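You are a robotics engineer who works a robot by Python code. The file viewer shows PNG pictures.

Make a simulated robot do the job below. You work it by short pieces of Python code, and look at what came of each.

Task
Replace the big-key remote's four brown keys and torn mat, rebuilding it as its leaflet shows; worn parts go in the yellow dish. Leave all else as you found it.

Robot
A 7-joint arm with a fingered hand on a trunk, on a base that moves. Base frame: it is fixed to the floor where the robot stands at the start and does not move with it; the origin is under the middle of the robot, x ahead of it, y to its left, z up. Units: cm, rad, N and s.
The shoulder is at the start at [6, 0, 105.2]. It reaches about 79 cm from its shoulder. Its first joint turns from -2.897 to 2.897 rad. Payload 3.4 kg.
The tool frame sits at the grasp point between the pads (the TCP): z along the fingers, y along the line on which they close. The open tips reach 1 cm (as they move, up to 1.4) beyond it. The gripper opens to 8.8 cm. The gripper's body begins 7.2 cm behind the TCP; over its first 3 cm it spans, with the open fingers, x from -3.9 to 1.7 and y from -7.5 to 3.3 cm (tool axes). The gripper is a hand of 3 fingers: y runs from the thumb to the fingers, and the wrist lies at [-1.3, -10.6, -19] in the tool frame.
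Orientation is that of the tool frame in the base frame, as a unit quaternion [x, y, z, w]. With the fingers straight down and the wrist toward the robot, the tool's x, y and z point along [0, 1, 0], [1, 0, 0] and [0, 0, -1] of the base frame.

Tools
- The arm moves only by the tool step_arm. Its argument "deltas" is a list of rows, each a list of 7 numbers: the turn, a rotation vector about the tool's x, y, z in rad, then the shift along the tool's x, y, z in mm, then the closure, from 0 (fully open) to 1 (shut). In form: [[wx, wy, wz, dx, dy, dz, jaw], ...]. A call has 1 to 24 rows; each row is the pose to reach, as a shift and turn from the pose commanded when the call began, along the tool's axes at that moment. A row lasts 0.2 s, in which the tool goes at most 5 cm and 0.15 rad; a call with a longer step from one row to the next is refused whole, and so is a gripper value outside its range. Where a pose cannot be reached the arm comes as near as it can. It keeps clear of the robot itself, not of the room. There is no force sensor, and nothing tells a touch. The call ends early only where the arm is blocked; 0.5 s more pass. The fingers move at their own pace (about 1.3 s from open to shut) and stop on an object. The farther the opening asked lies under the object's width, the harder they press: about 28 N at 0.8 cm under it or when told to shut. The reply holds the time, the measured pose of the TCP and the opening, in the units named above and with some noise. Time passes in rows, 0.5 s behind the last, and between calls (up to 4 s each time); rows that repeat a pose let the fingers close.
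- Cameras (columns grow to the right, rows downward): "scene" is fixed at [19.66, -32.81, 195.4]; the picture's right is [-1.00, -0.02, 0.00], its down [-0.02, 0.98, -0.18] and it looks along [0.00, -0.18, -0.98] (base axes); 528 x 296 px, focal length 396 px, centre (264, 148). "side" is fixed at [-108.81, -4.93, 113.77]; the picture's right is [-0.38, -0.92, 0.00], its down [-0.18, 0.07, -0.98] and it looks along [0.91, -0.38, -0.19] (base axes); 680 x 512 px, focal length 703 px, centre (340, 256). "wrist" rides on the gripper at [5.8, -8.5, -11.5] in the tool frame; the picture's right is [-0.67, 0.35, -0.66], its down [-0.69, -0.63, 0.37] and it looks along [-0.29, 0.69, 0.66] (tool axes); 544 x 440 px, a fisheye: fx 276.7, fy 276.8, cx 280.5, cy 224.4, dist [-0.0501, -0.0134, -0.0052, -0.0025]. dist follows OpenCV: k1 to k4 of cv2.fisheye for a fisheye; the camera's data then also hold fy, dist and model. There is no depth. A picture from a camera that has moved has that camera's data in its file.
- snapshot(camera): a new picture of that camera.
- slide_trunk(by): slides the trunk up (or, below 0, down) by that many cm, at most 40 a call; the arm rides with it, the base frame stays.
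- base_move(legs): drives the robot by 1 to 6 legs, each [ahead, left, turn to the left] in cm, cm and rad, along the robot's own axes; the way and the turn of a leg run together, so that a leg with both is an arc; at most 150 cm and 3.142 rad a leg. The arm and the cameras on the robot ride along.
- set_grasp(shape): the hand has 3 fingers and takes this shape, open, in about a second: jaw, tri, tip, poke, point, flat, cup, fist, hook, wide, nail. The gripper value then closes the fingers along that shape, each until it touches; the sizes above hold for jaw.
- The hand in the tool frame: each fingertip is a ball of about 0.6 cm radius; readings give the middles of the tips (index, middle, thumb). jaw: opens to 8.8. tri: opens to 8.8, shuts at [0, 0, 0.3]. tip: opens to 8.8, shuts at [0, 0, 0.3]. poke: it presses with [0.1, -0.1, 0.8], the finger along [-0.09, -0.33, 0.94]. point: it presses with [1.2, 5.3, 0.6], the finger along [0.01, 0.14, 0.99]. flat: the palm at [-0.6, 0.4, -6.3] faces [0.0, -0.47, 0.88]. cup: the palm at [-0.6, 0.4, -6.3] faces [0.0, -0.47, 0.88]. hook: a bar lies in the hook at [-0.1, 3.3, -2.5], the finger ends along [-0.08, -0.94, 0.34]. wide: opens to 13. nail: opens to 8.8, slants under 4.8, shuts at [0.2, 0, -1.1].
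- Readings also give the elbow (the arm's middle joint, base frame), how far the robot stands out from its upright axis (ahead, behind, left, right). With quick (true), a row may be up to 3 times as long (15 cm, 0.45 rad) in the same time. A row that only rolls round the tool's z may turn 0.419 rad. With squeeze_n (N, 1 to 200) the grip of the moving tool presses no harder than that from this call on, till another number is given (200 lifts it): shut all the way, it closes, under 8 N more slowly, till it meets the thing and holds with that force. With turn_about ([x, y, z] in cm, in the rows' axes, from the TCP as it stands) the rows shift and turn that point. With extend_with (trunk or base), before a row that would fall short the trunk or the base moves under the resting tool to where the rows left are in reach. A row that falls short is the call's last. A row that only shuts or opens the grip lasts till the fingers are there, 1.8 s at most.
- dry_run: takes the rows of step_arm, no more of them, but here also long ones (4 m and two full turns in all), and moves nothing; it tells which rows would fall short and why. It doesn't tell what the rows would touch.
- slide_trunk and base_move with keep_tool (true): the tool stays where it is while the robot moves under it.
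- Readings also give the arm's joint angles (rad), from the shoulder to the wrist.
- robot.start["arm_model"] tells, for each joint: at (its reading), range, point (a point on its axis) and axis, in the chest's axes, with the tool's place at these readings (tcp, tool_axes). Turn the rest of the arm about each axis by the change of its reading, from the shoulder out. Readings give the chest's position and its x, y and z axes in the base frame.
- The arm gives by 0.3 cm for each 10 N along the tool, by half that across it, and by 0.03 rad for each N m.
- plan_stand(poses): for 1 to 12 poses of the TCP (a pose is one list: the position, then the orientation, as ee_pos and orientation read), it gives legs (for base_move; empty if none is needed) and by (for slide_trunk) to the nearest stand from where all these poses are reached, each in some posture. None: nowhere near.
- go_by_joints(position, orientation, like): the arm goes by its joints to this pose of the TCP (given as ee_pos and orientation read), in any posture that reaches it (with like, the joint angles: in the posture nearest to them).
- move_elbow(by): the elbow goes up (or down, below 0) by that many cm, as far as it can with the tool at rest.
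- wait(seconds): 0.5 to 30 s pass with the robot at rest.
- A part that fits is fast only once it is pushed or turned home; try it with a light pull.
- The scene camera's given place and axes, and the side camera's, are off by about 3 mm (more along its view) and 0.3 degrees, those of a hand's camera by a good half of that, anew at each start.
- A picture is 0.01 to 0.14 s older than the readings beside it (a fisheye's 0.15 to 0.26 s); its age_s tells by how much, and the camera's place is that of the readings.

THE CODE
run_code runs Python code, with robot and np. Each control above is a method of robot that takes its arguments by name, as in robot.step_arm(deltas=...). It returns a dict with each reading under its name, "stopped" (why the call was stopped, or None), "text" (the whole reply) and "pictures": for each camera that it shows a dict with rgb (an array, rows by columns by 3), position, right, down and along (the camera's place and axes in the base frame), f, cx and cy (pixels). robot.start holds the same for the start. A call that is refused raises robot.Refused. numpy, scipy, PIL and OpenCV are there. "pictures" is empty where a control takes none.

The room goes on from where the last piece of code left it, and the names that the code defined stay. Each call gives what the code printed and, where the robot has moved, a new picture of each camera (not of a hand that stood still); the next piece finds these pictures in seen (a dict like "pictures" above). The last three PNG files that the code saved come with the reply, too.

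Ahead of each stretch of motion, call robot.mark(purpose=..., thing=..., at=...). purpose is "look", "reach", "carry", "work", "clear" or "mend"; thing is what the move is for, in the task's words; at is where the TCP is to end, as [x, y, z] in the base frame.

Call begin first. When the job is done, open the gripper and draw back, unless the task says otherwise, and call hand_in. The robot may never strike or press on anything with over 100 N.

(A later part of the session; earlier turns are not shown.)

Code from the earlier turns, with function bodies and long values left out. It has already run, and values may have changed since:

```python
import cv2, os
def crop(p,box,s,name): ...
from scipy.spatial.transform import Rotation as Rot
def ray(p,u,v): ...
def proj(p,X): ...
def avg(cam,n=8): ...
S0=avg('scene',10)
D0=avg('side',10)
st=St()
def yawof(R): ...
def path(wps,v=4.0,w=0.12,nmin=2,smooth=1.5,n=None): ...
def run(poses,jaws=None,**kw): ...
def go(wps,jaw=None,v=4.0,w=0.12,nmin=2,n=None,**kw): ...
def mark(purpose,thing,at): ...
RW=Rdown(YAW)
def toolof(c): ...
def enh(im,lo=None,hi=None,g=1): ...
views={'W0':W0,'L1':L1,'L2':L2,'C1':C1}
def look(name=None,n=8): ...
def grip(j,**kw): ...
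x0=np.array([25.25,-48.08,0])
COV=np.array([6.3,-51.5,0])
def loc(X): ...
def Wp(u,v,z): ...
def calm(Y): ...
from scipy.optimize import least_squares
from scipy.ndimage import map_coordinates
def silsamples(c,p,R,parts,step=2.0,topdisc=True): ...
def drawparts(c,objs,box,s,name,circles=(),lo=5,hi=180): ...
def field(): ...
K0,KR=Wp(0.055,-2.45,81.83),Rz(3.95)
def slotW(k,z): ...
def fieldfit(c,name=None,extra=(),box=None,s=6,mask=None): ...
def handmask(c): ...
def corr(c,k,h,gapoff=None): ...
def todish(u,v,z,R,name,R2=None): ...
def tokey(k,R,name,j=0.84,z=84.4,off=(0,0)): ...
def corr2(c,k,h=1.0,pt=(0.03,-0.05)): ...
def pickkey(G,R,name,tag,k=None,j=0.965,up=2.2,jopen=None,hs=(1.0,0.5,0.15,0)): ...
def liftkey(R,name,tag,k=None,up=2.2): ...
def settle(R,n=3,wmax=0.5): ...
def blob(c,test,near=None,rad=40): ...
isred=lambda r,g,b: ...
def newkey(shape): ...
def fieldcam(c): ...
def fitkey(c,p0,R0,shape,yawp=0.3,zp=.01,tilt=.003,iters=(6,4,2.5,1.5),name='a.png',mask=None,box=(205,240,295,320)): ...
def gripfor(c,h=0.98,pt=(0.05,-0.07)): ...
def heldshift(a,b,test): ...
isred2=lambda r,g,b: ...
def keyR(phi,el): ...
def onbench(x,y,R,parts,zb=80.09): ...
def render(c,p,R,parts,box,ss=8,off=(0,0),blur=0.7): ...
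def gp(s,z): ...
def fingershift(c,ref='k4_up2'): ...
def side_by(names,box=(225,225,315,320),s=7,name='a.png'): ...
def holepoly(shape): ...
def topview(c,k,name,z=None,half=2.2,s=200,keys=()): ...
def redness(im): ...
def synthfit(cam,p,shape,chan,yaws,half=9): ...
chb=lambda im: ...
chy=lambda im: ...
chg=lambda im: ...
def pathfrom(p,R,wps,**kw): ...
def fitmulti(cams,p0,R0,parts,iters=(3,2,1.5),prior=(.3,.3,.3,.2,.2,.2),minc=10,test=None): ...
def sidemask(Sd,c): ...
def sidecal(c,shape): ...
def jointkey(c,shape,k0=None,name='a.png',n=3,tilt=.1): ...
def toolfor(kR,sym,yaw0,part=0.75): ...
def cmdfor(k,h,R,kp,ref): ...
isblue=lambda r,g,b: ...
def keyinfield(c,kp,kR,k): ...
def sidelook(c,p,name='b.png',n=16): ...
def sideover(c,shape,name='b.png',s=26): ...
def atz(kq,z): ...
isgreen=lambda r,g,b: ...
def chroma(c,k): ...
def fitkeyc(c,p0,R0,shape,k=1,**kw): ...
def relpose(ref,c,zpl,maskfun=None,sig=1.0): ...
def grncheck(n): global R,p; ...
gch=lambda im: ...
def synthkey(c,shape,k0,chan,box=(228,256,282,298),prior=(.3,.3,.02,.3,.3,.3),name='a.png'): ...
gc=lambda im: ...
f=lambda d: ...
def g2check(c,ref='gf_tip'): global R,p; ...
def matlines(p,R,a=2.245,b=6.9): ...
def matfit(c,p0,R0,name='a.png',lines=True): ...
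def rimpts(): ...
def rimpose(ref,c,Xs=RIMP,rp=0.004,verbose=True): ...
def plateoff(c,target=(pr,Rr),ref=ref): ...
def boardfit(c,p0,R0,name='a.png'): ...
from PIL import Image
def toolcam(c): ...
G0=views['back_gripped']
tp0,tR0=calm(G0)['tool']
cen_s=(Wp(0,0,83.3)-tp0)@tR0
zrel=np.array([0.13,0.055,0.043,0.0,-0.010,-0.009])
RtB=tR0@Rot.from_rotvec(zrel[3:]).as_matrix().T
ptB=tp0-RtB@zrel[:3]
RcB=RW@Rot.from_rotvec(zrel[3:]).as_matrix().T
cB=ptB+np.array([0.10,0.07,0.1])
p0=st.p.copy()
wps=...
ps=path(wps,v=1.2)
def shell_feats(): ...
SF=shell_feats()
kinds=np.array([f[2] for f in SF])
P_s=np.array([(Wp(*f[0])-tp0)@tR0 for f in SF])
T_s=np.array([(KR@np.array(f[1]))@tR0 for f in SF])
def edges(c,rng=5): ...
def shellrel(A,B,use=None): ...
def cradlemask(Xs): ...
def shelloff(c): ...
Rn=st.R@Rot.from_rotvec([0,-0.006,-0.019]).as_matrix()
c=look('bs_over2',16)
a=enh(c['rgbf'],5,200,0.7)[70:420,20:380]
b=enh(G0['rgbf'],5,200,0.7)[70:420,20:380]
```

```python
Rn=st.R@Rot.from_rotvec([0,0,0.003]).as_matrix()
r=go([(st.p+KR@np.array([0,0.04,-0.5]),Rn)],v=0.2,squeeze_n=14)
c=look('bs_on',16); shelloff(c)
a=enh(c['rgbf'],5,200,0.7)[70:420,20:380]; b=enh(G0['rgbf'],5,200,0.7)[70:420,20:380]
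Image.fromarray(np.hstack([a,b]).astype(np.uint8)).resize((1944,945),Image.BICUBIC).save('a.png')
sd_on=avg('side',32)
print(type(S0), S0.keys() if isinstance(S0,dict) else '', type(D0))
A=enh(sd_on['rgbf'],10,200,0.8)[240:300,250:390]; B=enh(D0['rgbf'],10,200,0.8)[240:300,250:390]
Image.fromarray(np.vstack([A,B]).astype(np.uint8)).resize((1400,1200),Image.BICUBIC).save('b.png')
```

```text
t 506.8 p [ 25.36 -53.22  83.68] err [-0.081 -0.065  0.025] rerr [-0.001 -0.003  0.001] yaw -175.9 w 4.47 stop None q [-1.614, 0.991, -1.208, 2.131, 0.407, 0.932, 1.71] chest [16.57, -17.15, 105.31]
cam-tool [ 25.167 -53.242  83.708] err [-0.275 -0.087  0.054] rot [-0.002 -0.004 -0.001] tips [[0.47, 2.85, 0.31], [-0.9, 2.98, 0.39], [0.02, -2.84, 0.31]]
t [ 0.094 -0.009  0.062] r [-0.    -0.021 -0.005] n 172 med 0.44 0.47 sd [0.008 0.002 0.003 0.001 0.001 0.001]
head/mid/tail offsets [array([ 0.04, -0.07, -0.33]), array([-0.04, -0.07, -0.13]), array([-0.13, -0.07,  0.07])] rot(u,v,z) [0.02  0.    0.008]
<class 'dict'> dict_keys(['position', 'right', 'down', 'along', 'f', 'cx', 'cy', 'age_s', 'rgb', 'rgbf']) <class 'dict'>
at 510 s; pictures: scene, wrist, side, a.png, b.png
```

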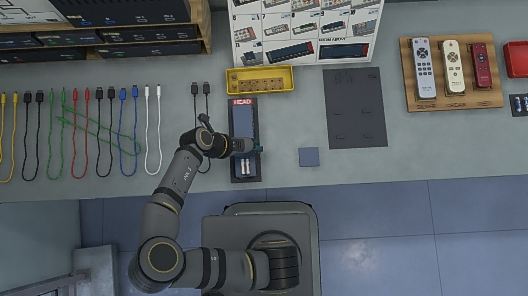

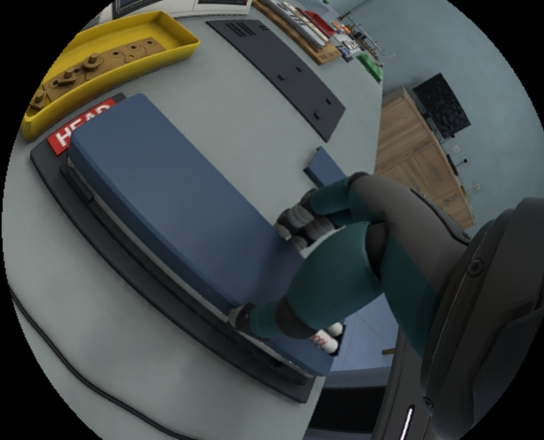

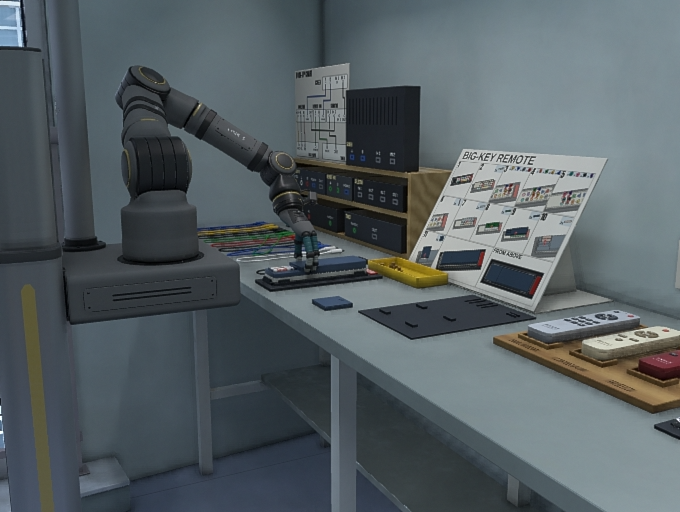

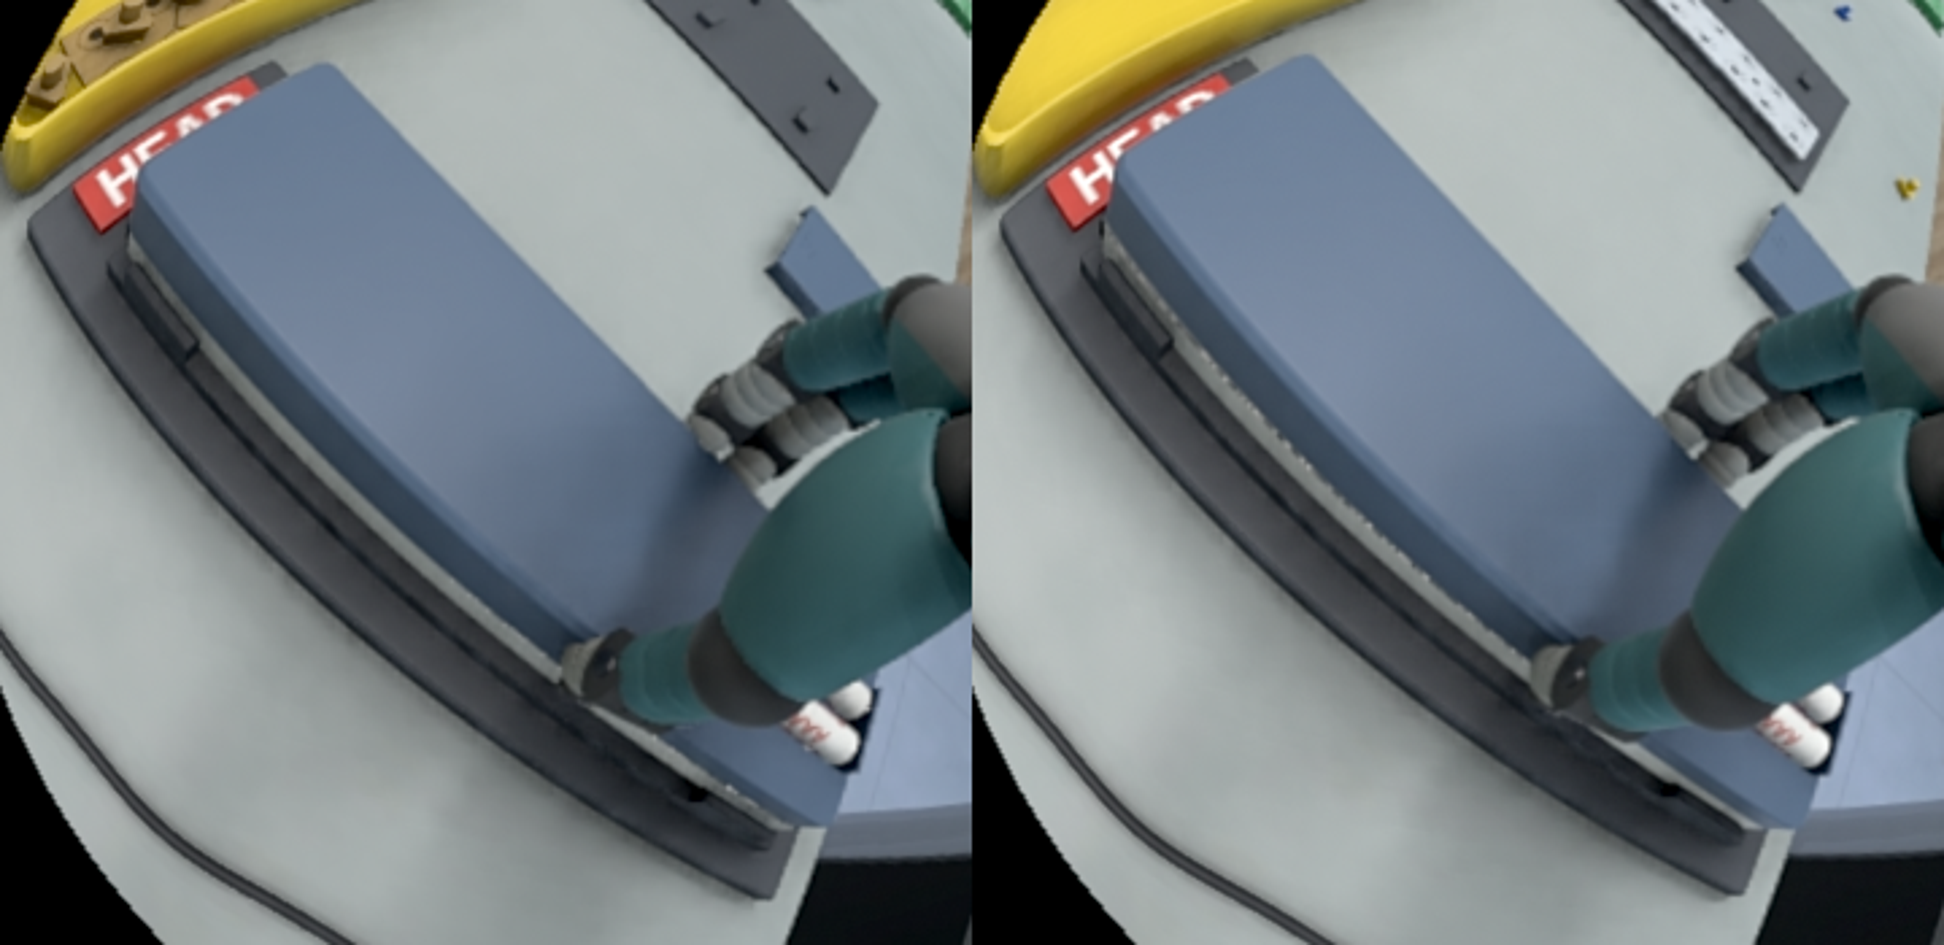

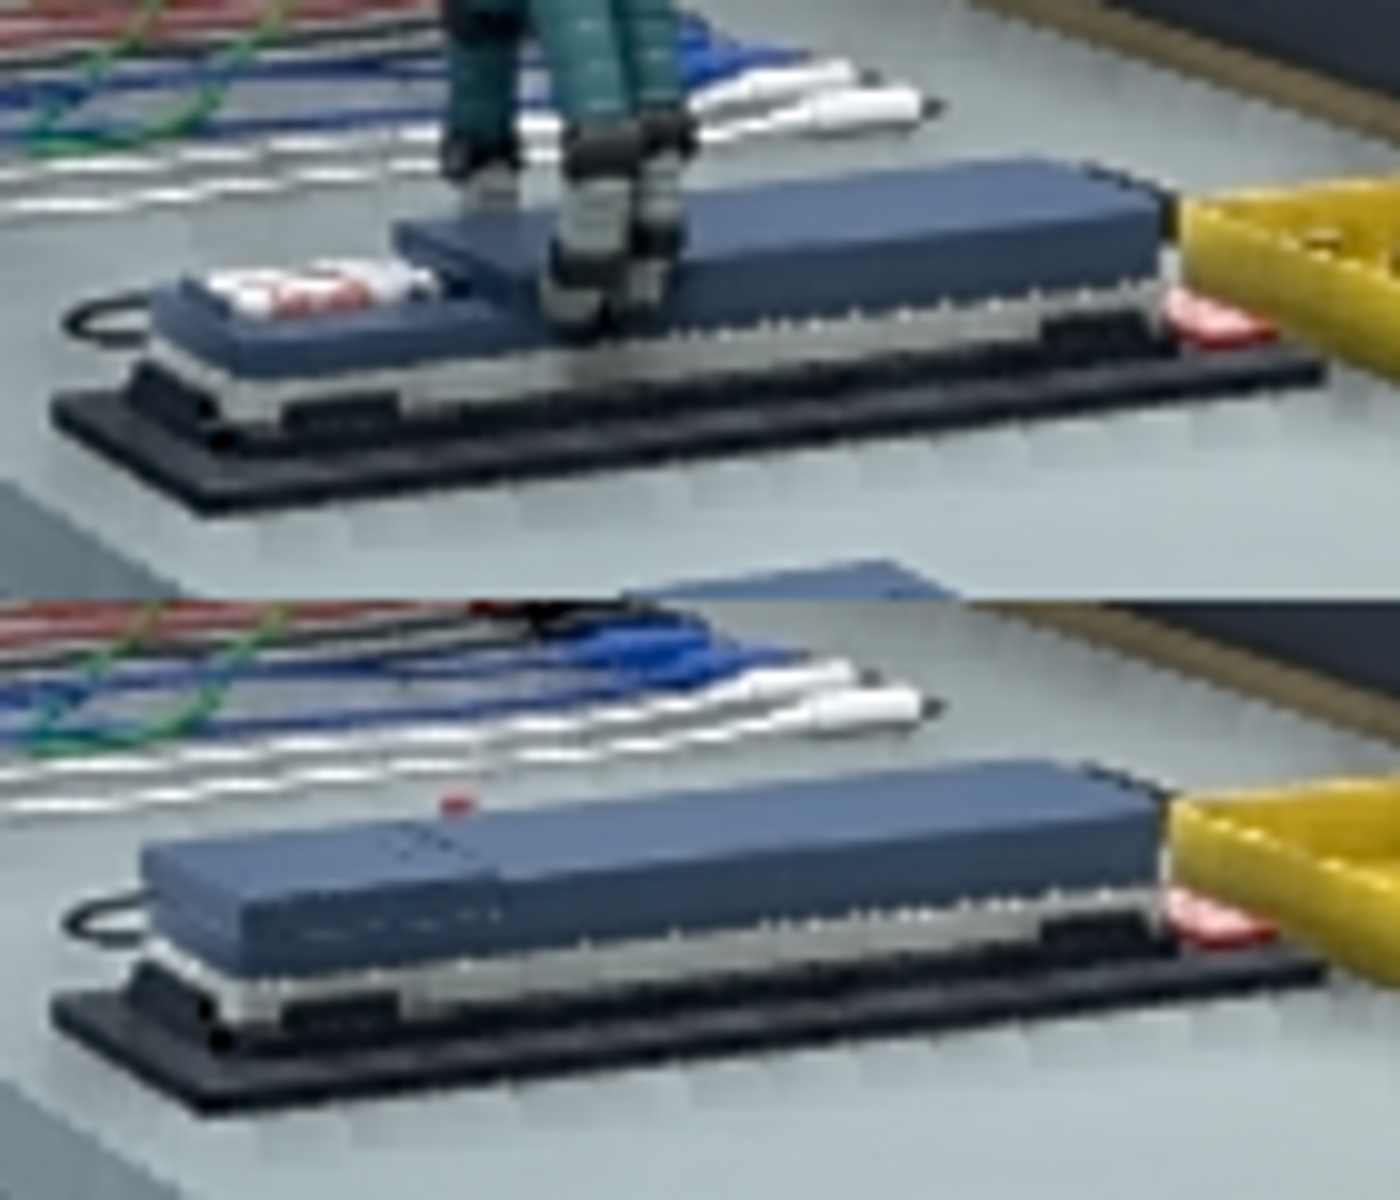

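```python
c=look('bs_on2',12)
sd=avg('side',48); sc=avg('scene',48)
def shift2(A,B,box,sig=0.7):
    x0,y0,x1,y1=box; y,x=np.mgrid[y0:y1,x0:x1]; x=x.ravel(); y=y.ravel()
    L=lambda c:cv2.GaussianBlur(c['rgbf'].astype(np.float32),(0,0),sig); LA,LB=L(A),L(B); a=LA[y,x]
    def res(z): return (np.stack([map_coordinates(LB[...,k],[y+z[1],x+z[0]],order=3) for k in range(3)],-1)*z[2]-a).ravel()
    so=least_squares(res,[0.01,0.01,1],loss='soft_l1',f_scale=4,diff_step=None); return so.x.round(2)
for nm,box in [('head top corner',(345,253,366,267)),('top mid',(325,256,345,268)),('seam head',(335,266,352,274)),('seam tail',(268,273,296,281)),('cradle tail',(254,280,280,293)),('cradle head',(365,274,385,282))]:
    print(nm,shift2(D0,sd,box))
for nm,box in [('head end',(230,102,256,110)),('sides',(230,110,256,125)),('tail',(232,172,260,181))]:
    print(nm,shift2(S0,sc,box))
A=enh(sc['rgbf'],10,200,0.8)[92:188,222:268]; B=enh(S0['rgbf'],10,200,0.8)[92:188,222:268]
Image.fromarray(np.hstack([A,B]).astype(np.uint8)).resize((1104,1152),Image.BICUBIC).save('b.png')
crop(enh(c['rgbf'],5,160,0.7),(200,180,350,380),6,'a.png')
```

```text
cam-tool [ 25.167 -53.242  83.708] err [-0.275 -0.087  0.054] rot [-0.002 -0.004 -0.001] tips [[0.47, 2.85, 0.31], [-0.9, 2.98, 0.39], [0.02, -2.84, 0.31]]
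head top corner [-0.   -0.01  1.02]
top mid [ 0.02 -0.04  1.03]
seam head [0.   0.02 1.04]
seam tail [0.02 0.07 0.94]
cradle tail [0.03 0.01 1.03]
cradle head [0.01 0.01 0.98]
head end [-0.01  0.02  1.  ]
sides [-0.01  0.21  1.01]
tail [ 0.14 -0.    1.06]
at 510 s; pictures: b.png, a.png
```

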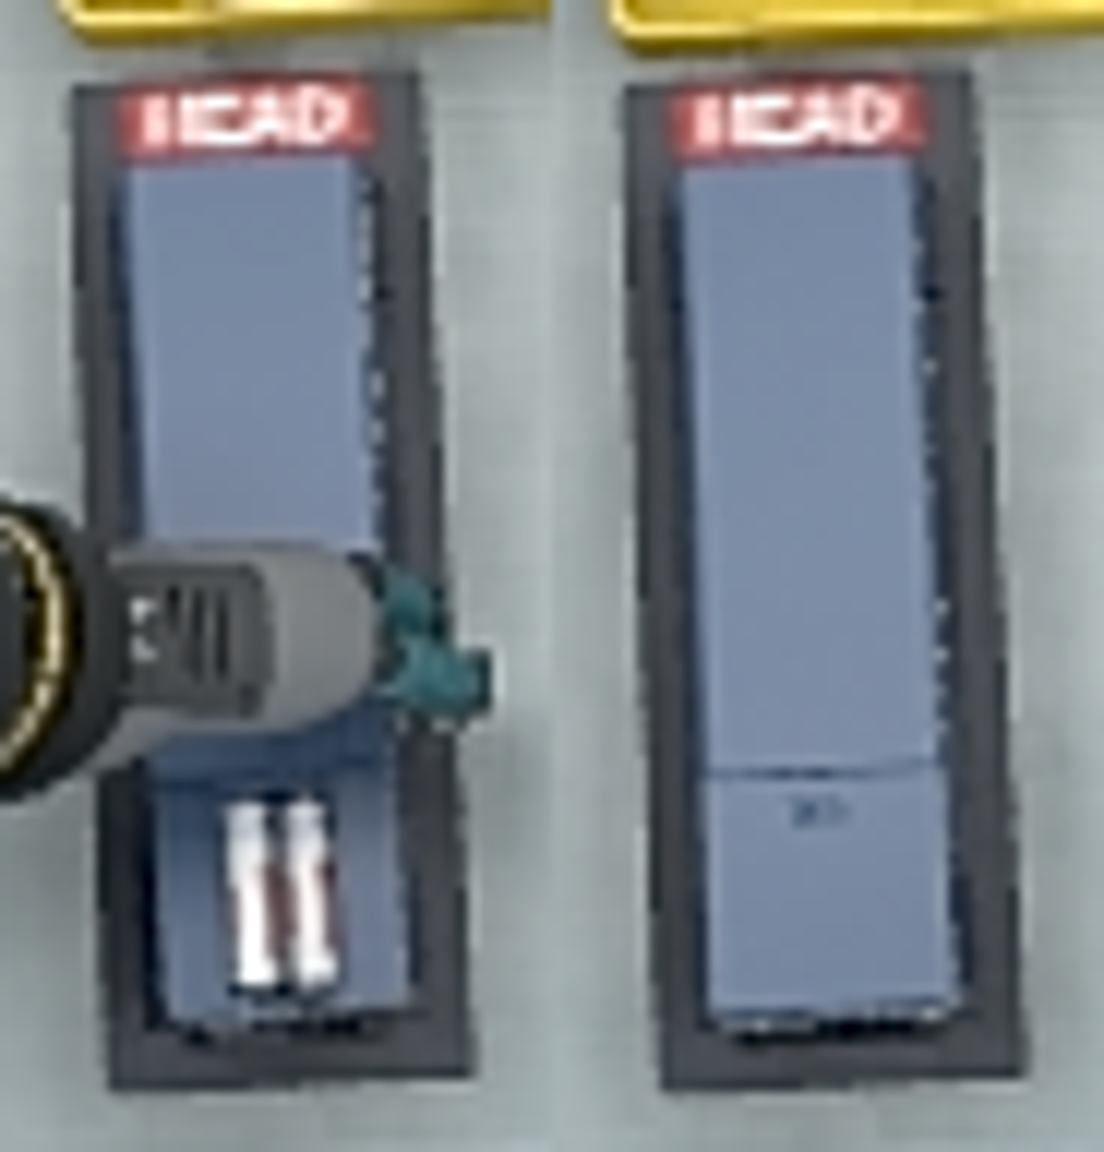

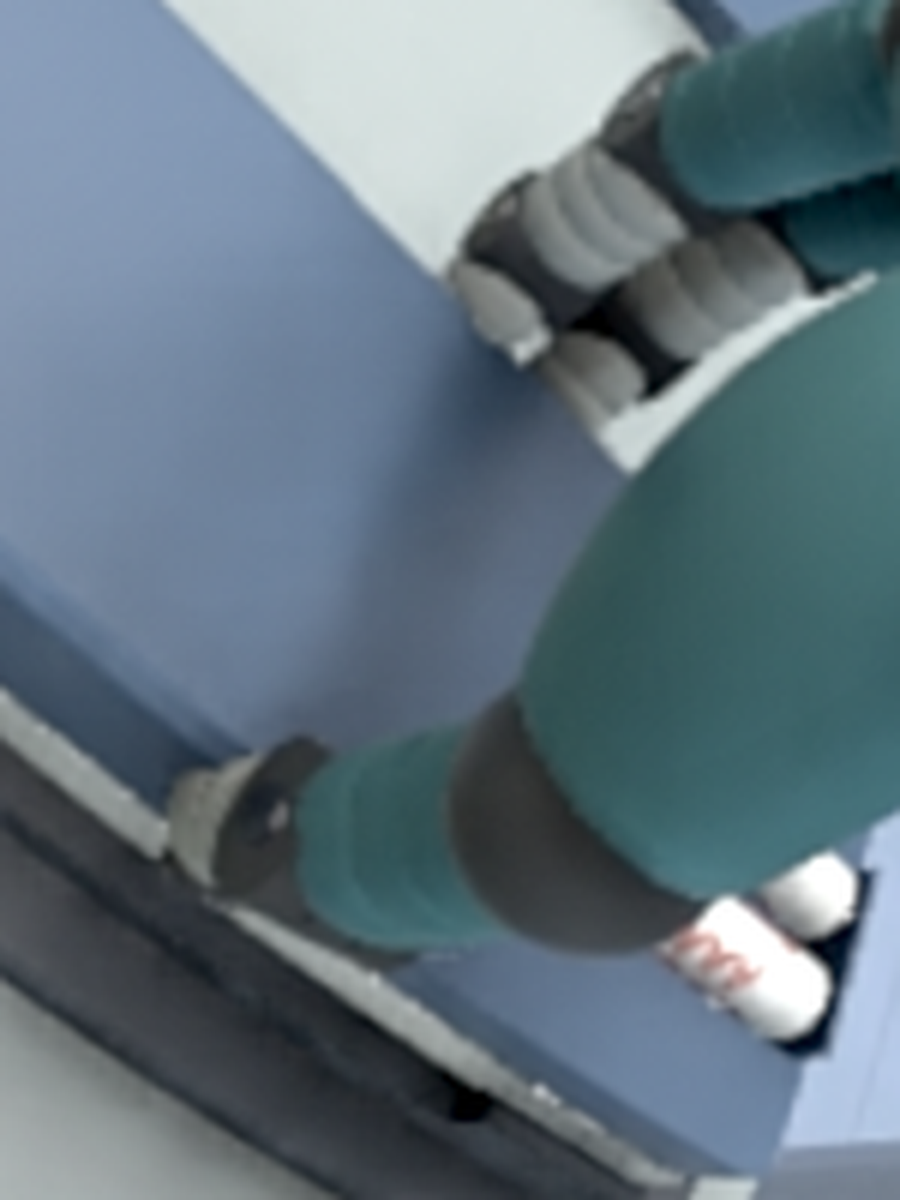

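```python
pS=st.p.copy()
mark('work','back shell',pS-np.array([0,0,0.55]))
r=go([(pS-np.array([0,0,0.55]),None)],v=0.25,squeeze_n=14)
sd1=avg('side',32)
for nm,box in [('head top corner',(345,253,366,267)),('seam head',(335,266,352,274)),('seam tail',(268,273,296,281))]: print(nm,shift2(D0,sd1,box))
r=go([(pS+np.array([0,0,0.55]),None)],v=0.35,squeeze_n=14)
c=look('bs_pull',12); sd2=avg('side',32)
for nm,box in [('head top corner',(345,253,366,267)),('seam head',(335,266,352,274)),('seam tail',(268,273,296,281))]: print(nm,shift2(D0,sd2,box))
A=enh(sd1['rgbf'],10,200,0.8)[240:300,250:390]; B=enh(sd2['rgbf'],10,200,0.8)[240:300,250:390]
Image.fromarray(np.vstack([A,B]).astype(np.uint8)).resize((1400,1200),Image.BICUBIC).save('b.png')
a=enh(c['rgbf'],5,200,0.7)[70:420,20:380]; b=enh(views['back_up']['rgbf'],5,200,0.7)[70:420,20:380]
Image.fromarray(np.hstack([a,b]).astype(np.uint8)).resize((1944,945),Image.BICUBIC).save('a.png')
```

```text
t 510.7 p [ 25.34 -53.08  83.45] err [-0.101  0.075  0.345] rerr [-0.004 -0.003  0.001] yaw -175.9 w 4.46 stop None q [-1.607, 0.997, -1.199, 2.126, 0.412, 0.929, 1.712] chest [16.65, -16.98, 105.27]
head top corner [-0.05 -0.04  1.02]
seam head [0.04 0.05 1.05]
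seam tail [-0.02  0.04  0.95]
t 513.2 p [ 25.31 -53.1   84.05] err [-0.131  0.055 -0.155] rerr [ 0.    -0.004  0.001] yaw -175.9 w 4.42 stop None q [-1.62, 0.983, -1.218, 2.131, 0.4, 0.941, 1.709] chest [16.59, -17.14, 105.16]
cam-tool [ 25.326 -53.193  84.02 ] err [-0.115 -0.038 -0.185] rot [-0.    -0.004  0.   ] tips [[0.47, 2.85, 0.31], [-0.9, 2.98, 0.39], [0.02, -2.84, 0.31]]
head top corner [-0.18 -0.15  1.02]
seam head [-1.25 -0.61  0.98]
seam tail [ 0.65 -2.05  0.76]
at 517 s; pictures: scene, wrist, side, b.png, a.png
```

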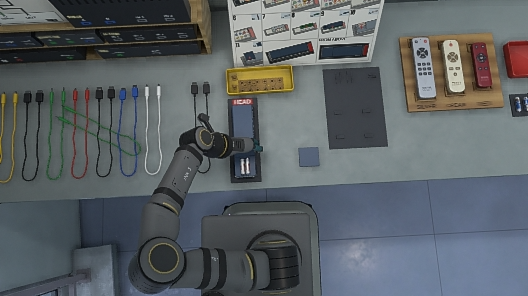

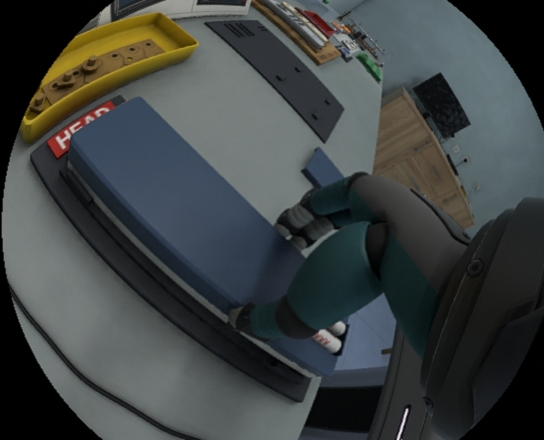

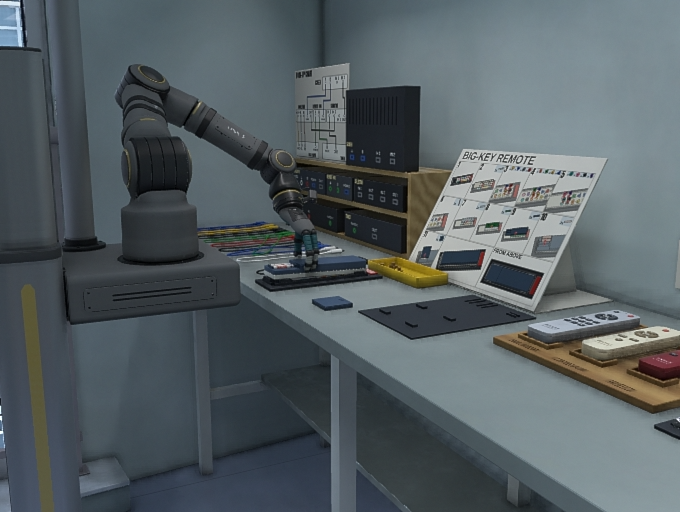

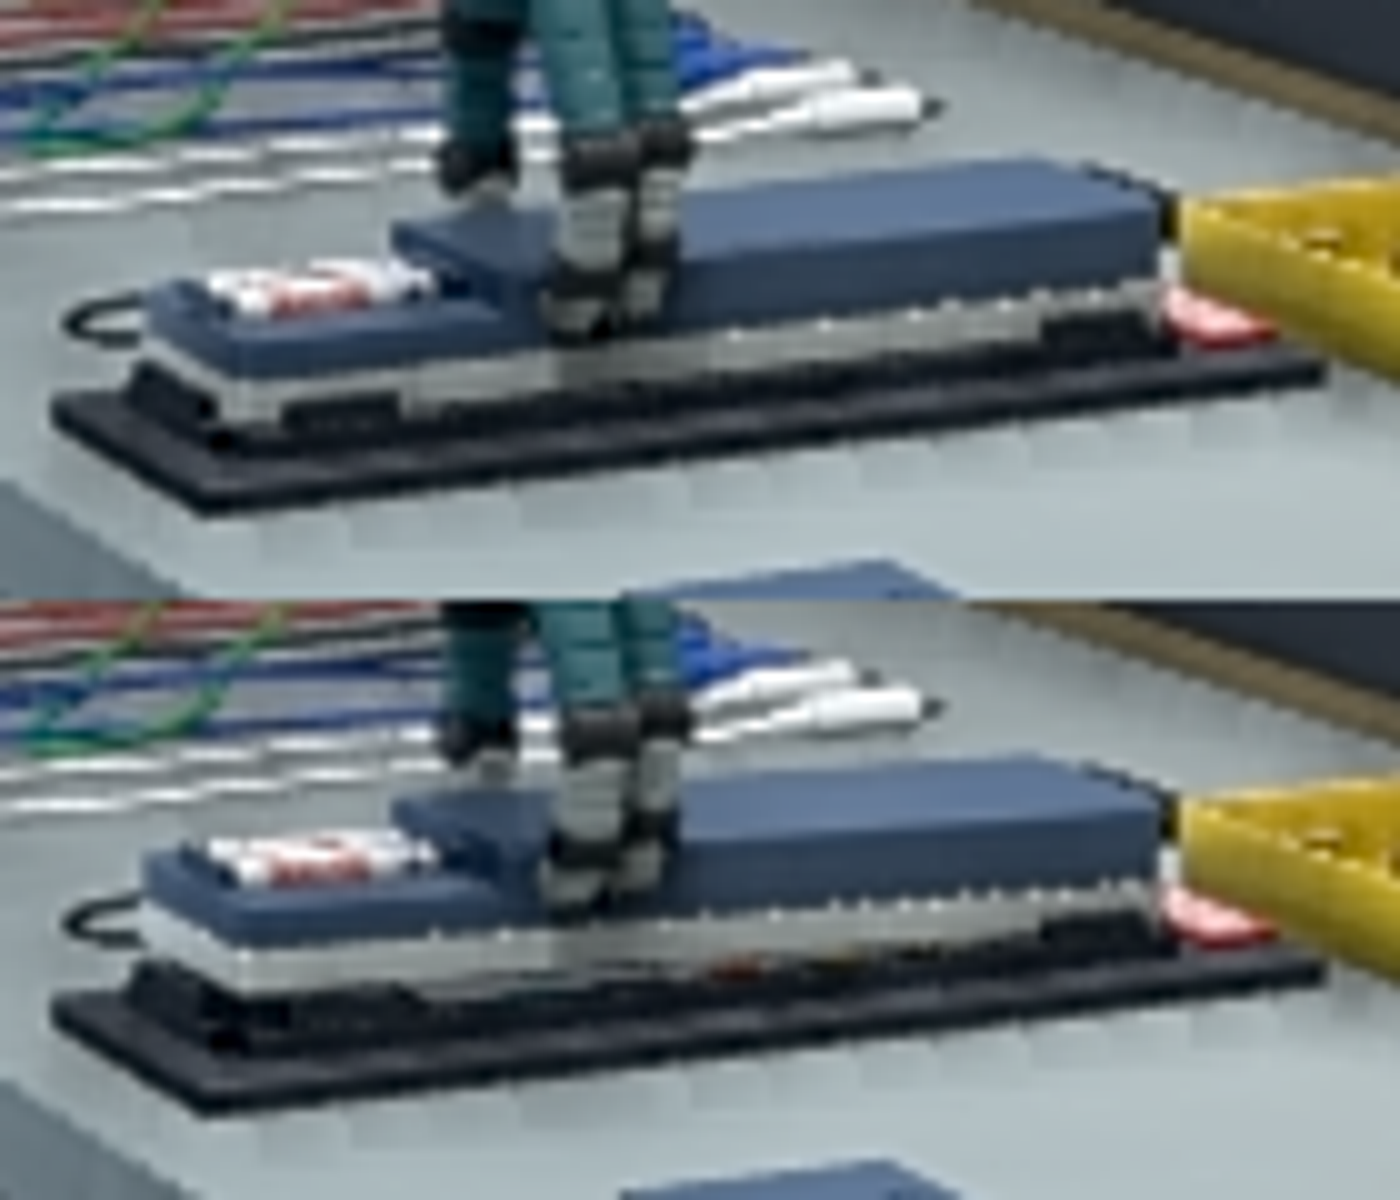

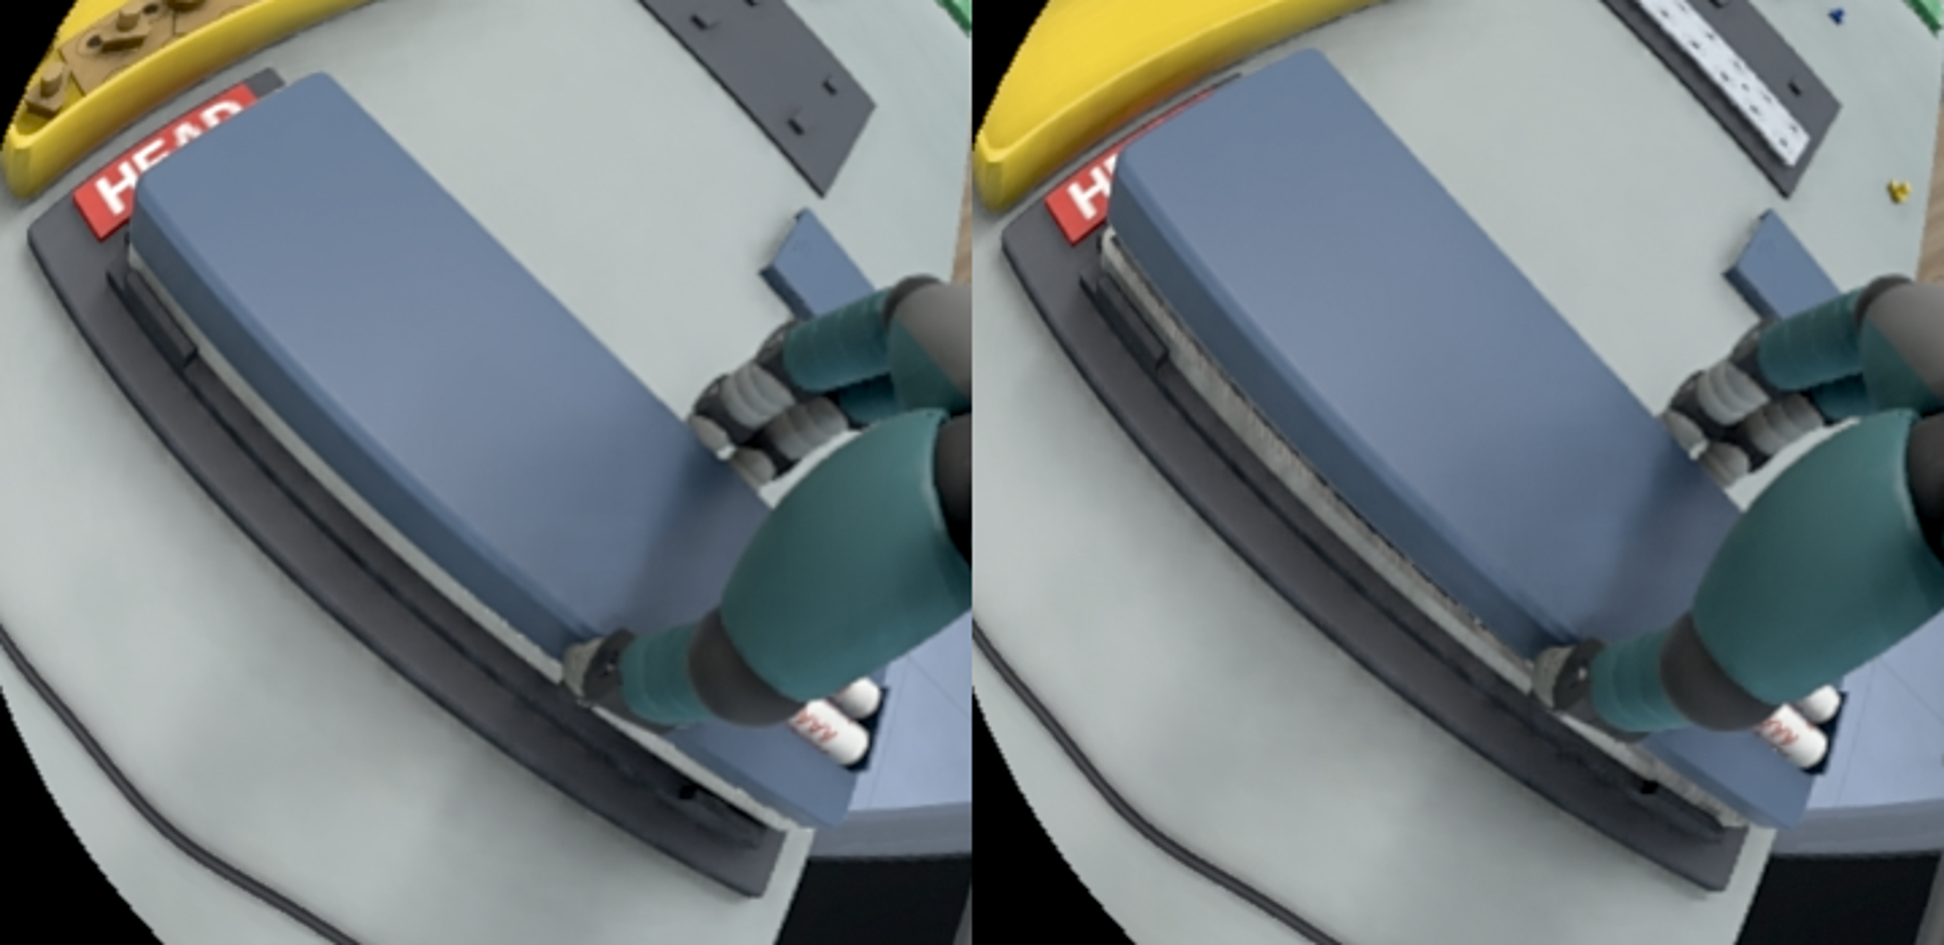

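```python
r=go([(pS-np.array([0,0,0.08]),None)],v=0.3,squeeze_n=14)
mark('clear','back shell',st.p)
r=grip(0.2)
c=look('bs_open',12); sd3=avg('side',32); sc3=avg('scene',32)
for nm,box in [('head top corner',(345,253,366,267)),('seam head',(335,266,352,274)),('seam tail',(268,273,296,281))]: print(nm,shift2(D0,sd3,box))
for nm,box in [('head end',(230,102,256,110)),('tail',(232,172,260,181))]: print(nm,shift2(S0,sc3,box))
ims=[]
for k in ['C%d'%i for i in range(1,13)]:
    v=views[k]; print(k,np.round(v['cmd'][0],2) if 'cmd' in v else None,loc(v['cmd'][0]).round(2) if 'cmd' in v else None,round(yawof(v['cmd'][1]),1) if 'cmd' in v else None,np.round(v['tips'],2).tolist() if 'tips' in v else None, loc(toolof(v)[0]).round(2), round(yawof(toolof(v)[1]),1))
    ims.append(enh(v['rgbf'],5,200,0.8))
im=np.vstack([np.hstack(ims[i:i+4]) for i in(0,4,8)]); Image.fromarray(im.astype(np.uint8)).save('a.png')
print(COV,x0)
```

```text
t 518.1 p [ 25.37 -53.2   83.68] err [-0.071 -0.045  0.105] rerr [-0.003 -0.004  0.001] yaw -175.9 w 4.42 stop None q [-1.613, 0.991, -1.204, 2.129, 0.408, 0.93, 1.712] chest [16.59, -17.13, 105.17]
t 519.7 p [ 25.16 -53.15  83.49] err [-0.281  0.005 -0.085] rerr [ 0.    -0.004  0.001] yaw -175.9 w 7.15 stop None q [-1.611, 0.991, -1.203, 2.131, 0.41, 0.929, 1.712] chest [16.59, -17.13, 105.16]
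cam-tool [ 25.208 -53.202  83.461] err [-0.233 -0.046 -0.114] rot [-0.001 -0.005  0.   ] tips [[0.51, 4.06, 0.34], [-0.94, 4.11, 0.32], [-0.09, -4.25, 0.32]]
head top corner [-0.05 -0.03  1.01]
seam head [0.01 0.03 1.02]
seam tail [0.02 0.01 0.94]
head end [-0.02  0.02  1.  ]
tail [ 0.1  -0.01  1.06]
C1 None None None None [ 0.18  7.42 87.81] -176.4
C2 [ 25.15 -48.15  84.55] [ 0.15  7.56 84.55] -176.3 [[0.52, 4.05, 0.27], [-0.9, 3.94, 0.34], [-0.06, -4.19, 0.27]] [-0.03  7.48 84.29] -176.3
C3 [ 25.2  -48.12  84.05] [ 0.21  7.59 84.05] -176.3 [[0.42, 3.29, 0.33], [-0.96, 3.31, 0.39], [-0.01, -3.21, 0.23]] [ 0.14  7.44 83.88] -176.2
C4 [ 25.2  -48.12  85.  ] [ 0.21  7.59 85.  ] -176.3 [[0.42, 3.29, 0.33], [-0.86, 3.21, 0.25], [-0.01, -3.21, 0.23]] [ 0.07  7.54 84.88] -176.5
C5 [ 25.2  -48.12  83.6 ] [ 0.21  7.59 83.6 ] -176.3 [[0.42, 3.29, 0.33], [-0.96, 3.27, 0.24], [-0.01, -3.21, 0.23]] [-0.01  7.4  83.8 ] -176.5
C6 [ 25.25 -48.08  84.3 ] [ 0.26  7.63 84.3 ] -176.3 [[0.46, 3.3, 0.25], [-0.9, 3.41, 0.25], [0.02, -3.32, 0.28]] [-0.03  7.67 84.22] -176.3
C7 [ 25.25 -48.08  85.  ] [ 0.26  7.63 85.  ] -176.3 [[0.41, 3.36, 0.43], [-0.9, 3.41, 0.25], [0.02, -3.32, 0.28]] [ 0.1   7.55 84.8 ] -176.4
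C8 [ 24.9 -48.1  84.2] [-0.09  7.63 84.2 ] -176.3 [[0.4, 3.18, 0.38], [-0.95, 3.29, 0.4], [-0.09, -3.24, 0.34]] [-0.06  7.58 84.08] -176.4
C9 [ 24.83 -48.11  84.85] [-0.16  7.63 84.85] -176.3 [[0.57, 3.21, 0.46], [-0.9, 3.18, 0.39], [-0.02, -3.38, 0.31]] [-0.24  7.54 84.62] -176.3
C10 [ 25.21 -47.53  84.12] [ 0.26  8.18 84.12] -176.3 [[0.46, 3.2, 0.3], [-0.81, 3.25, 0.41], [-0.02, -3.38, 0.31]] [ 0.18  7.98 84.22] -176.3
C11 [ 25.18 -46.98  84.25] [ 0.26  8.73 84.25] -176.3 [[0.46, 3.2, 0.3], [-0.85, 3.23, 0.22], [-0.02, -3.38, 0.31]] [ 0.28  8.59 84.1 ] -176.4
C12 [ 25.17 -46.78  84.9 ] [ 0.26  8.93 84.9 ] -176.3 [[0.46, 3.2, 0.3], [-0.85, 3.23, 0.22], [-0.02, -3.38, 0.31]] [ 0.29  8.85 84.81] -176.4
[  6.3 -51.5   0. ] [ 25.25 -48.08   0.  ]
at 520 s; pictures: scene, wrist, side
```

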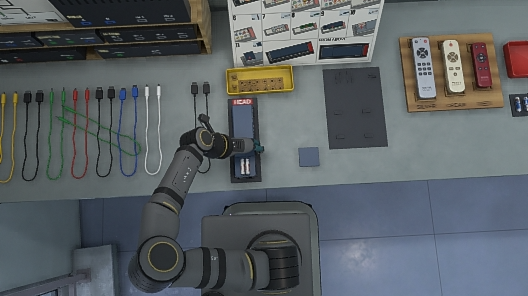

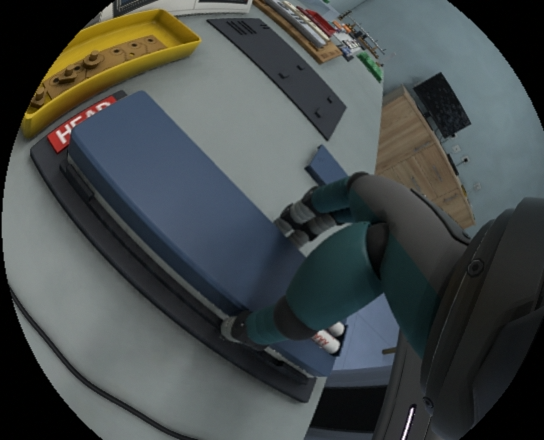

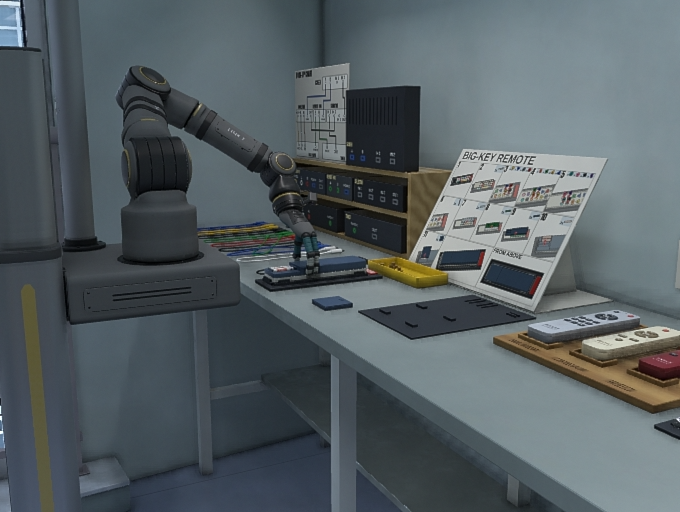

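```python
import os; print(os.getcwd())
ims=[cv2.resize(np.ascontiguousarray(enh(views[k]['rgbf'],5,200,0.7)[170:400,150:380]),None,fx=2.5,fy=2.5,interpolation=cv2.INTER_CUBIC) for k in ['C2','C6','C8','C10','C11','C12']]
Image.fromarray(np.vstack([np.hstack(ims[:3]),np.hstack(ims[3:])]).astype(np.uint8)).save('a.png')
ims=[enh(views[k]['rgbf'],5,200,0.8) for k in ['C1','B1','B2','B3']]
Image.fromarray(np.vstack([np.hstack(ims[:2]),np.hstack(ims[2:])]).astype(np.uint8)).resize((1632,1320),Image.BICUBIC).save('b.png')
for k in ['B1','B2','B3']: print(k,loc(toolof(views[k])[0]).round(2),round(yawof(toolof(views[k])[1]),1))
crop(enh(c['rgbf'],5,180,0.7),(285,130,345,200),14,'c.png')
```

```text
/workdir/runs/start0
B1 [-8.56 10.1  86.19] -176.4
B2 [-19.02   5.38  80.95] -176.5
B3 [-18.99   5.44  82.95] -176.4
at 520 s; pictures: a.png, b.png, c.png
```

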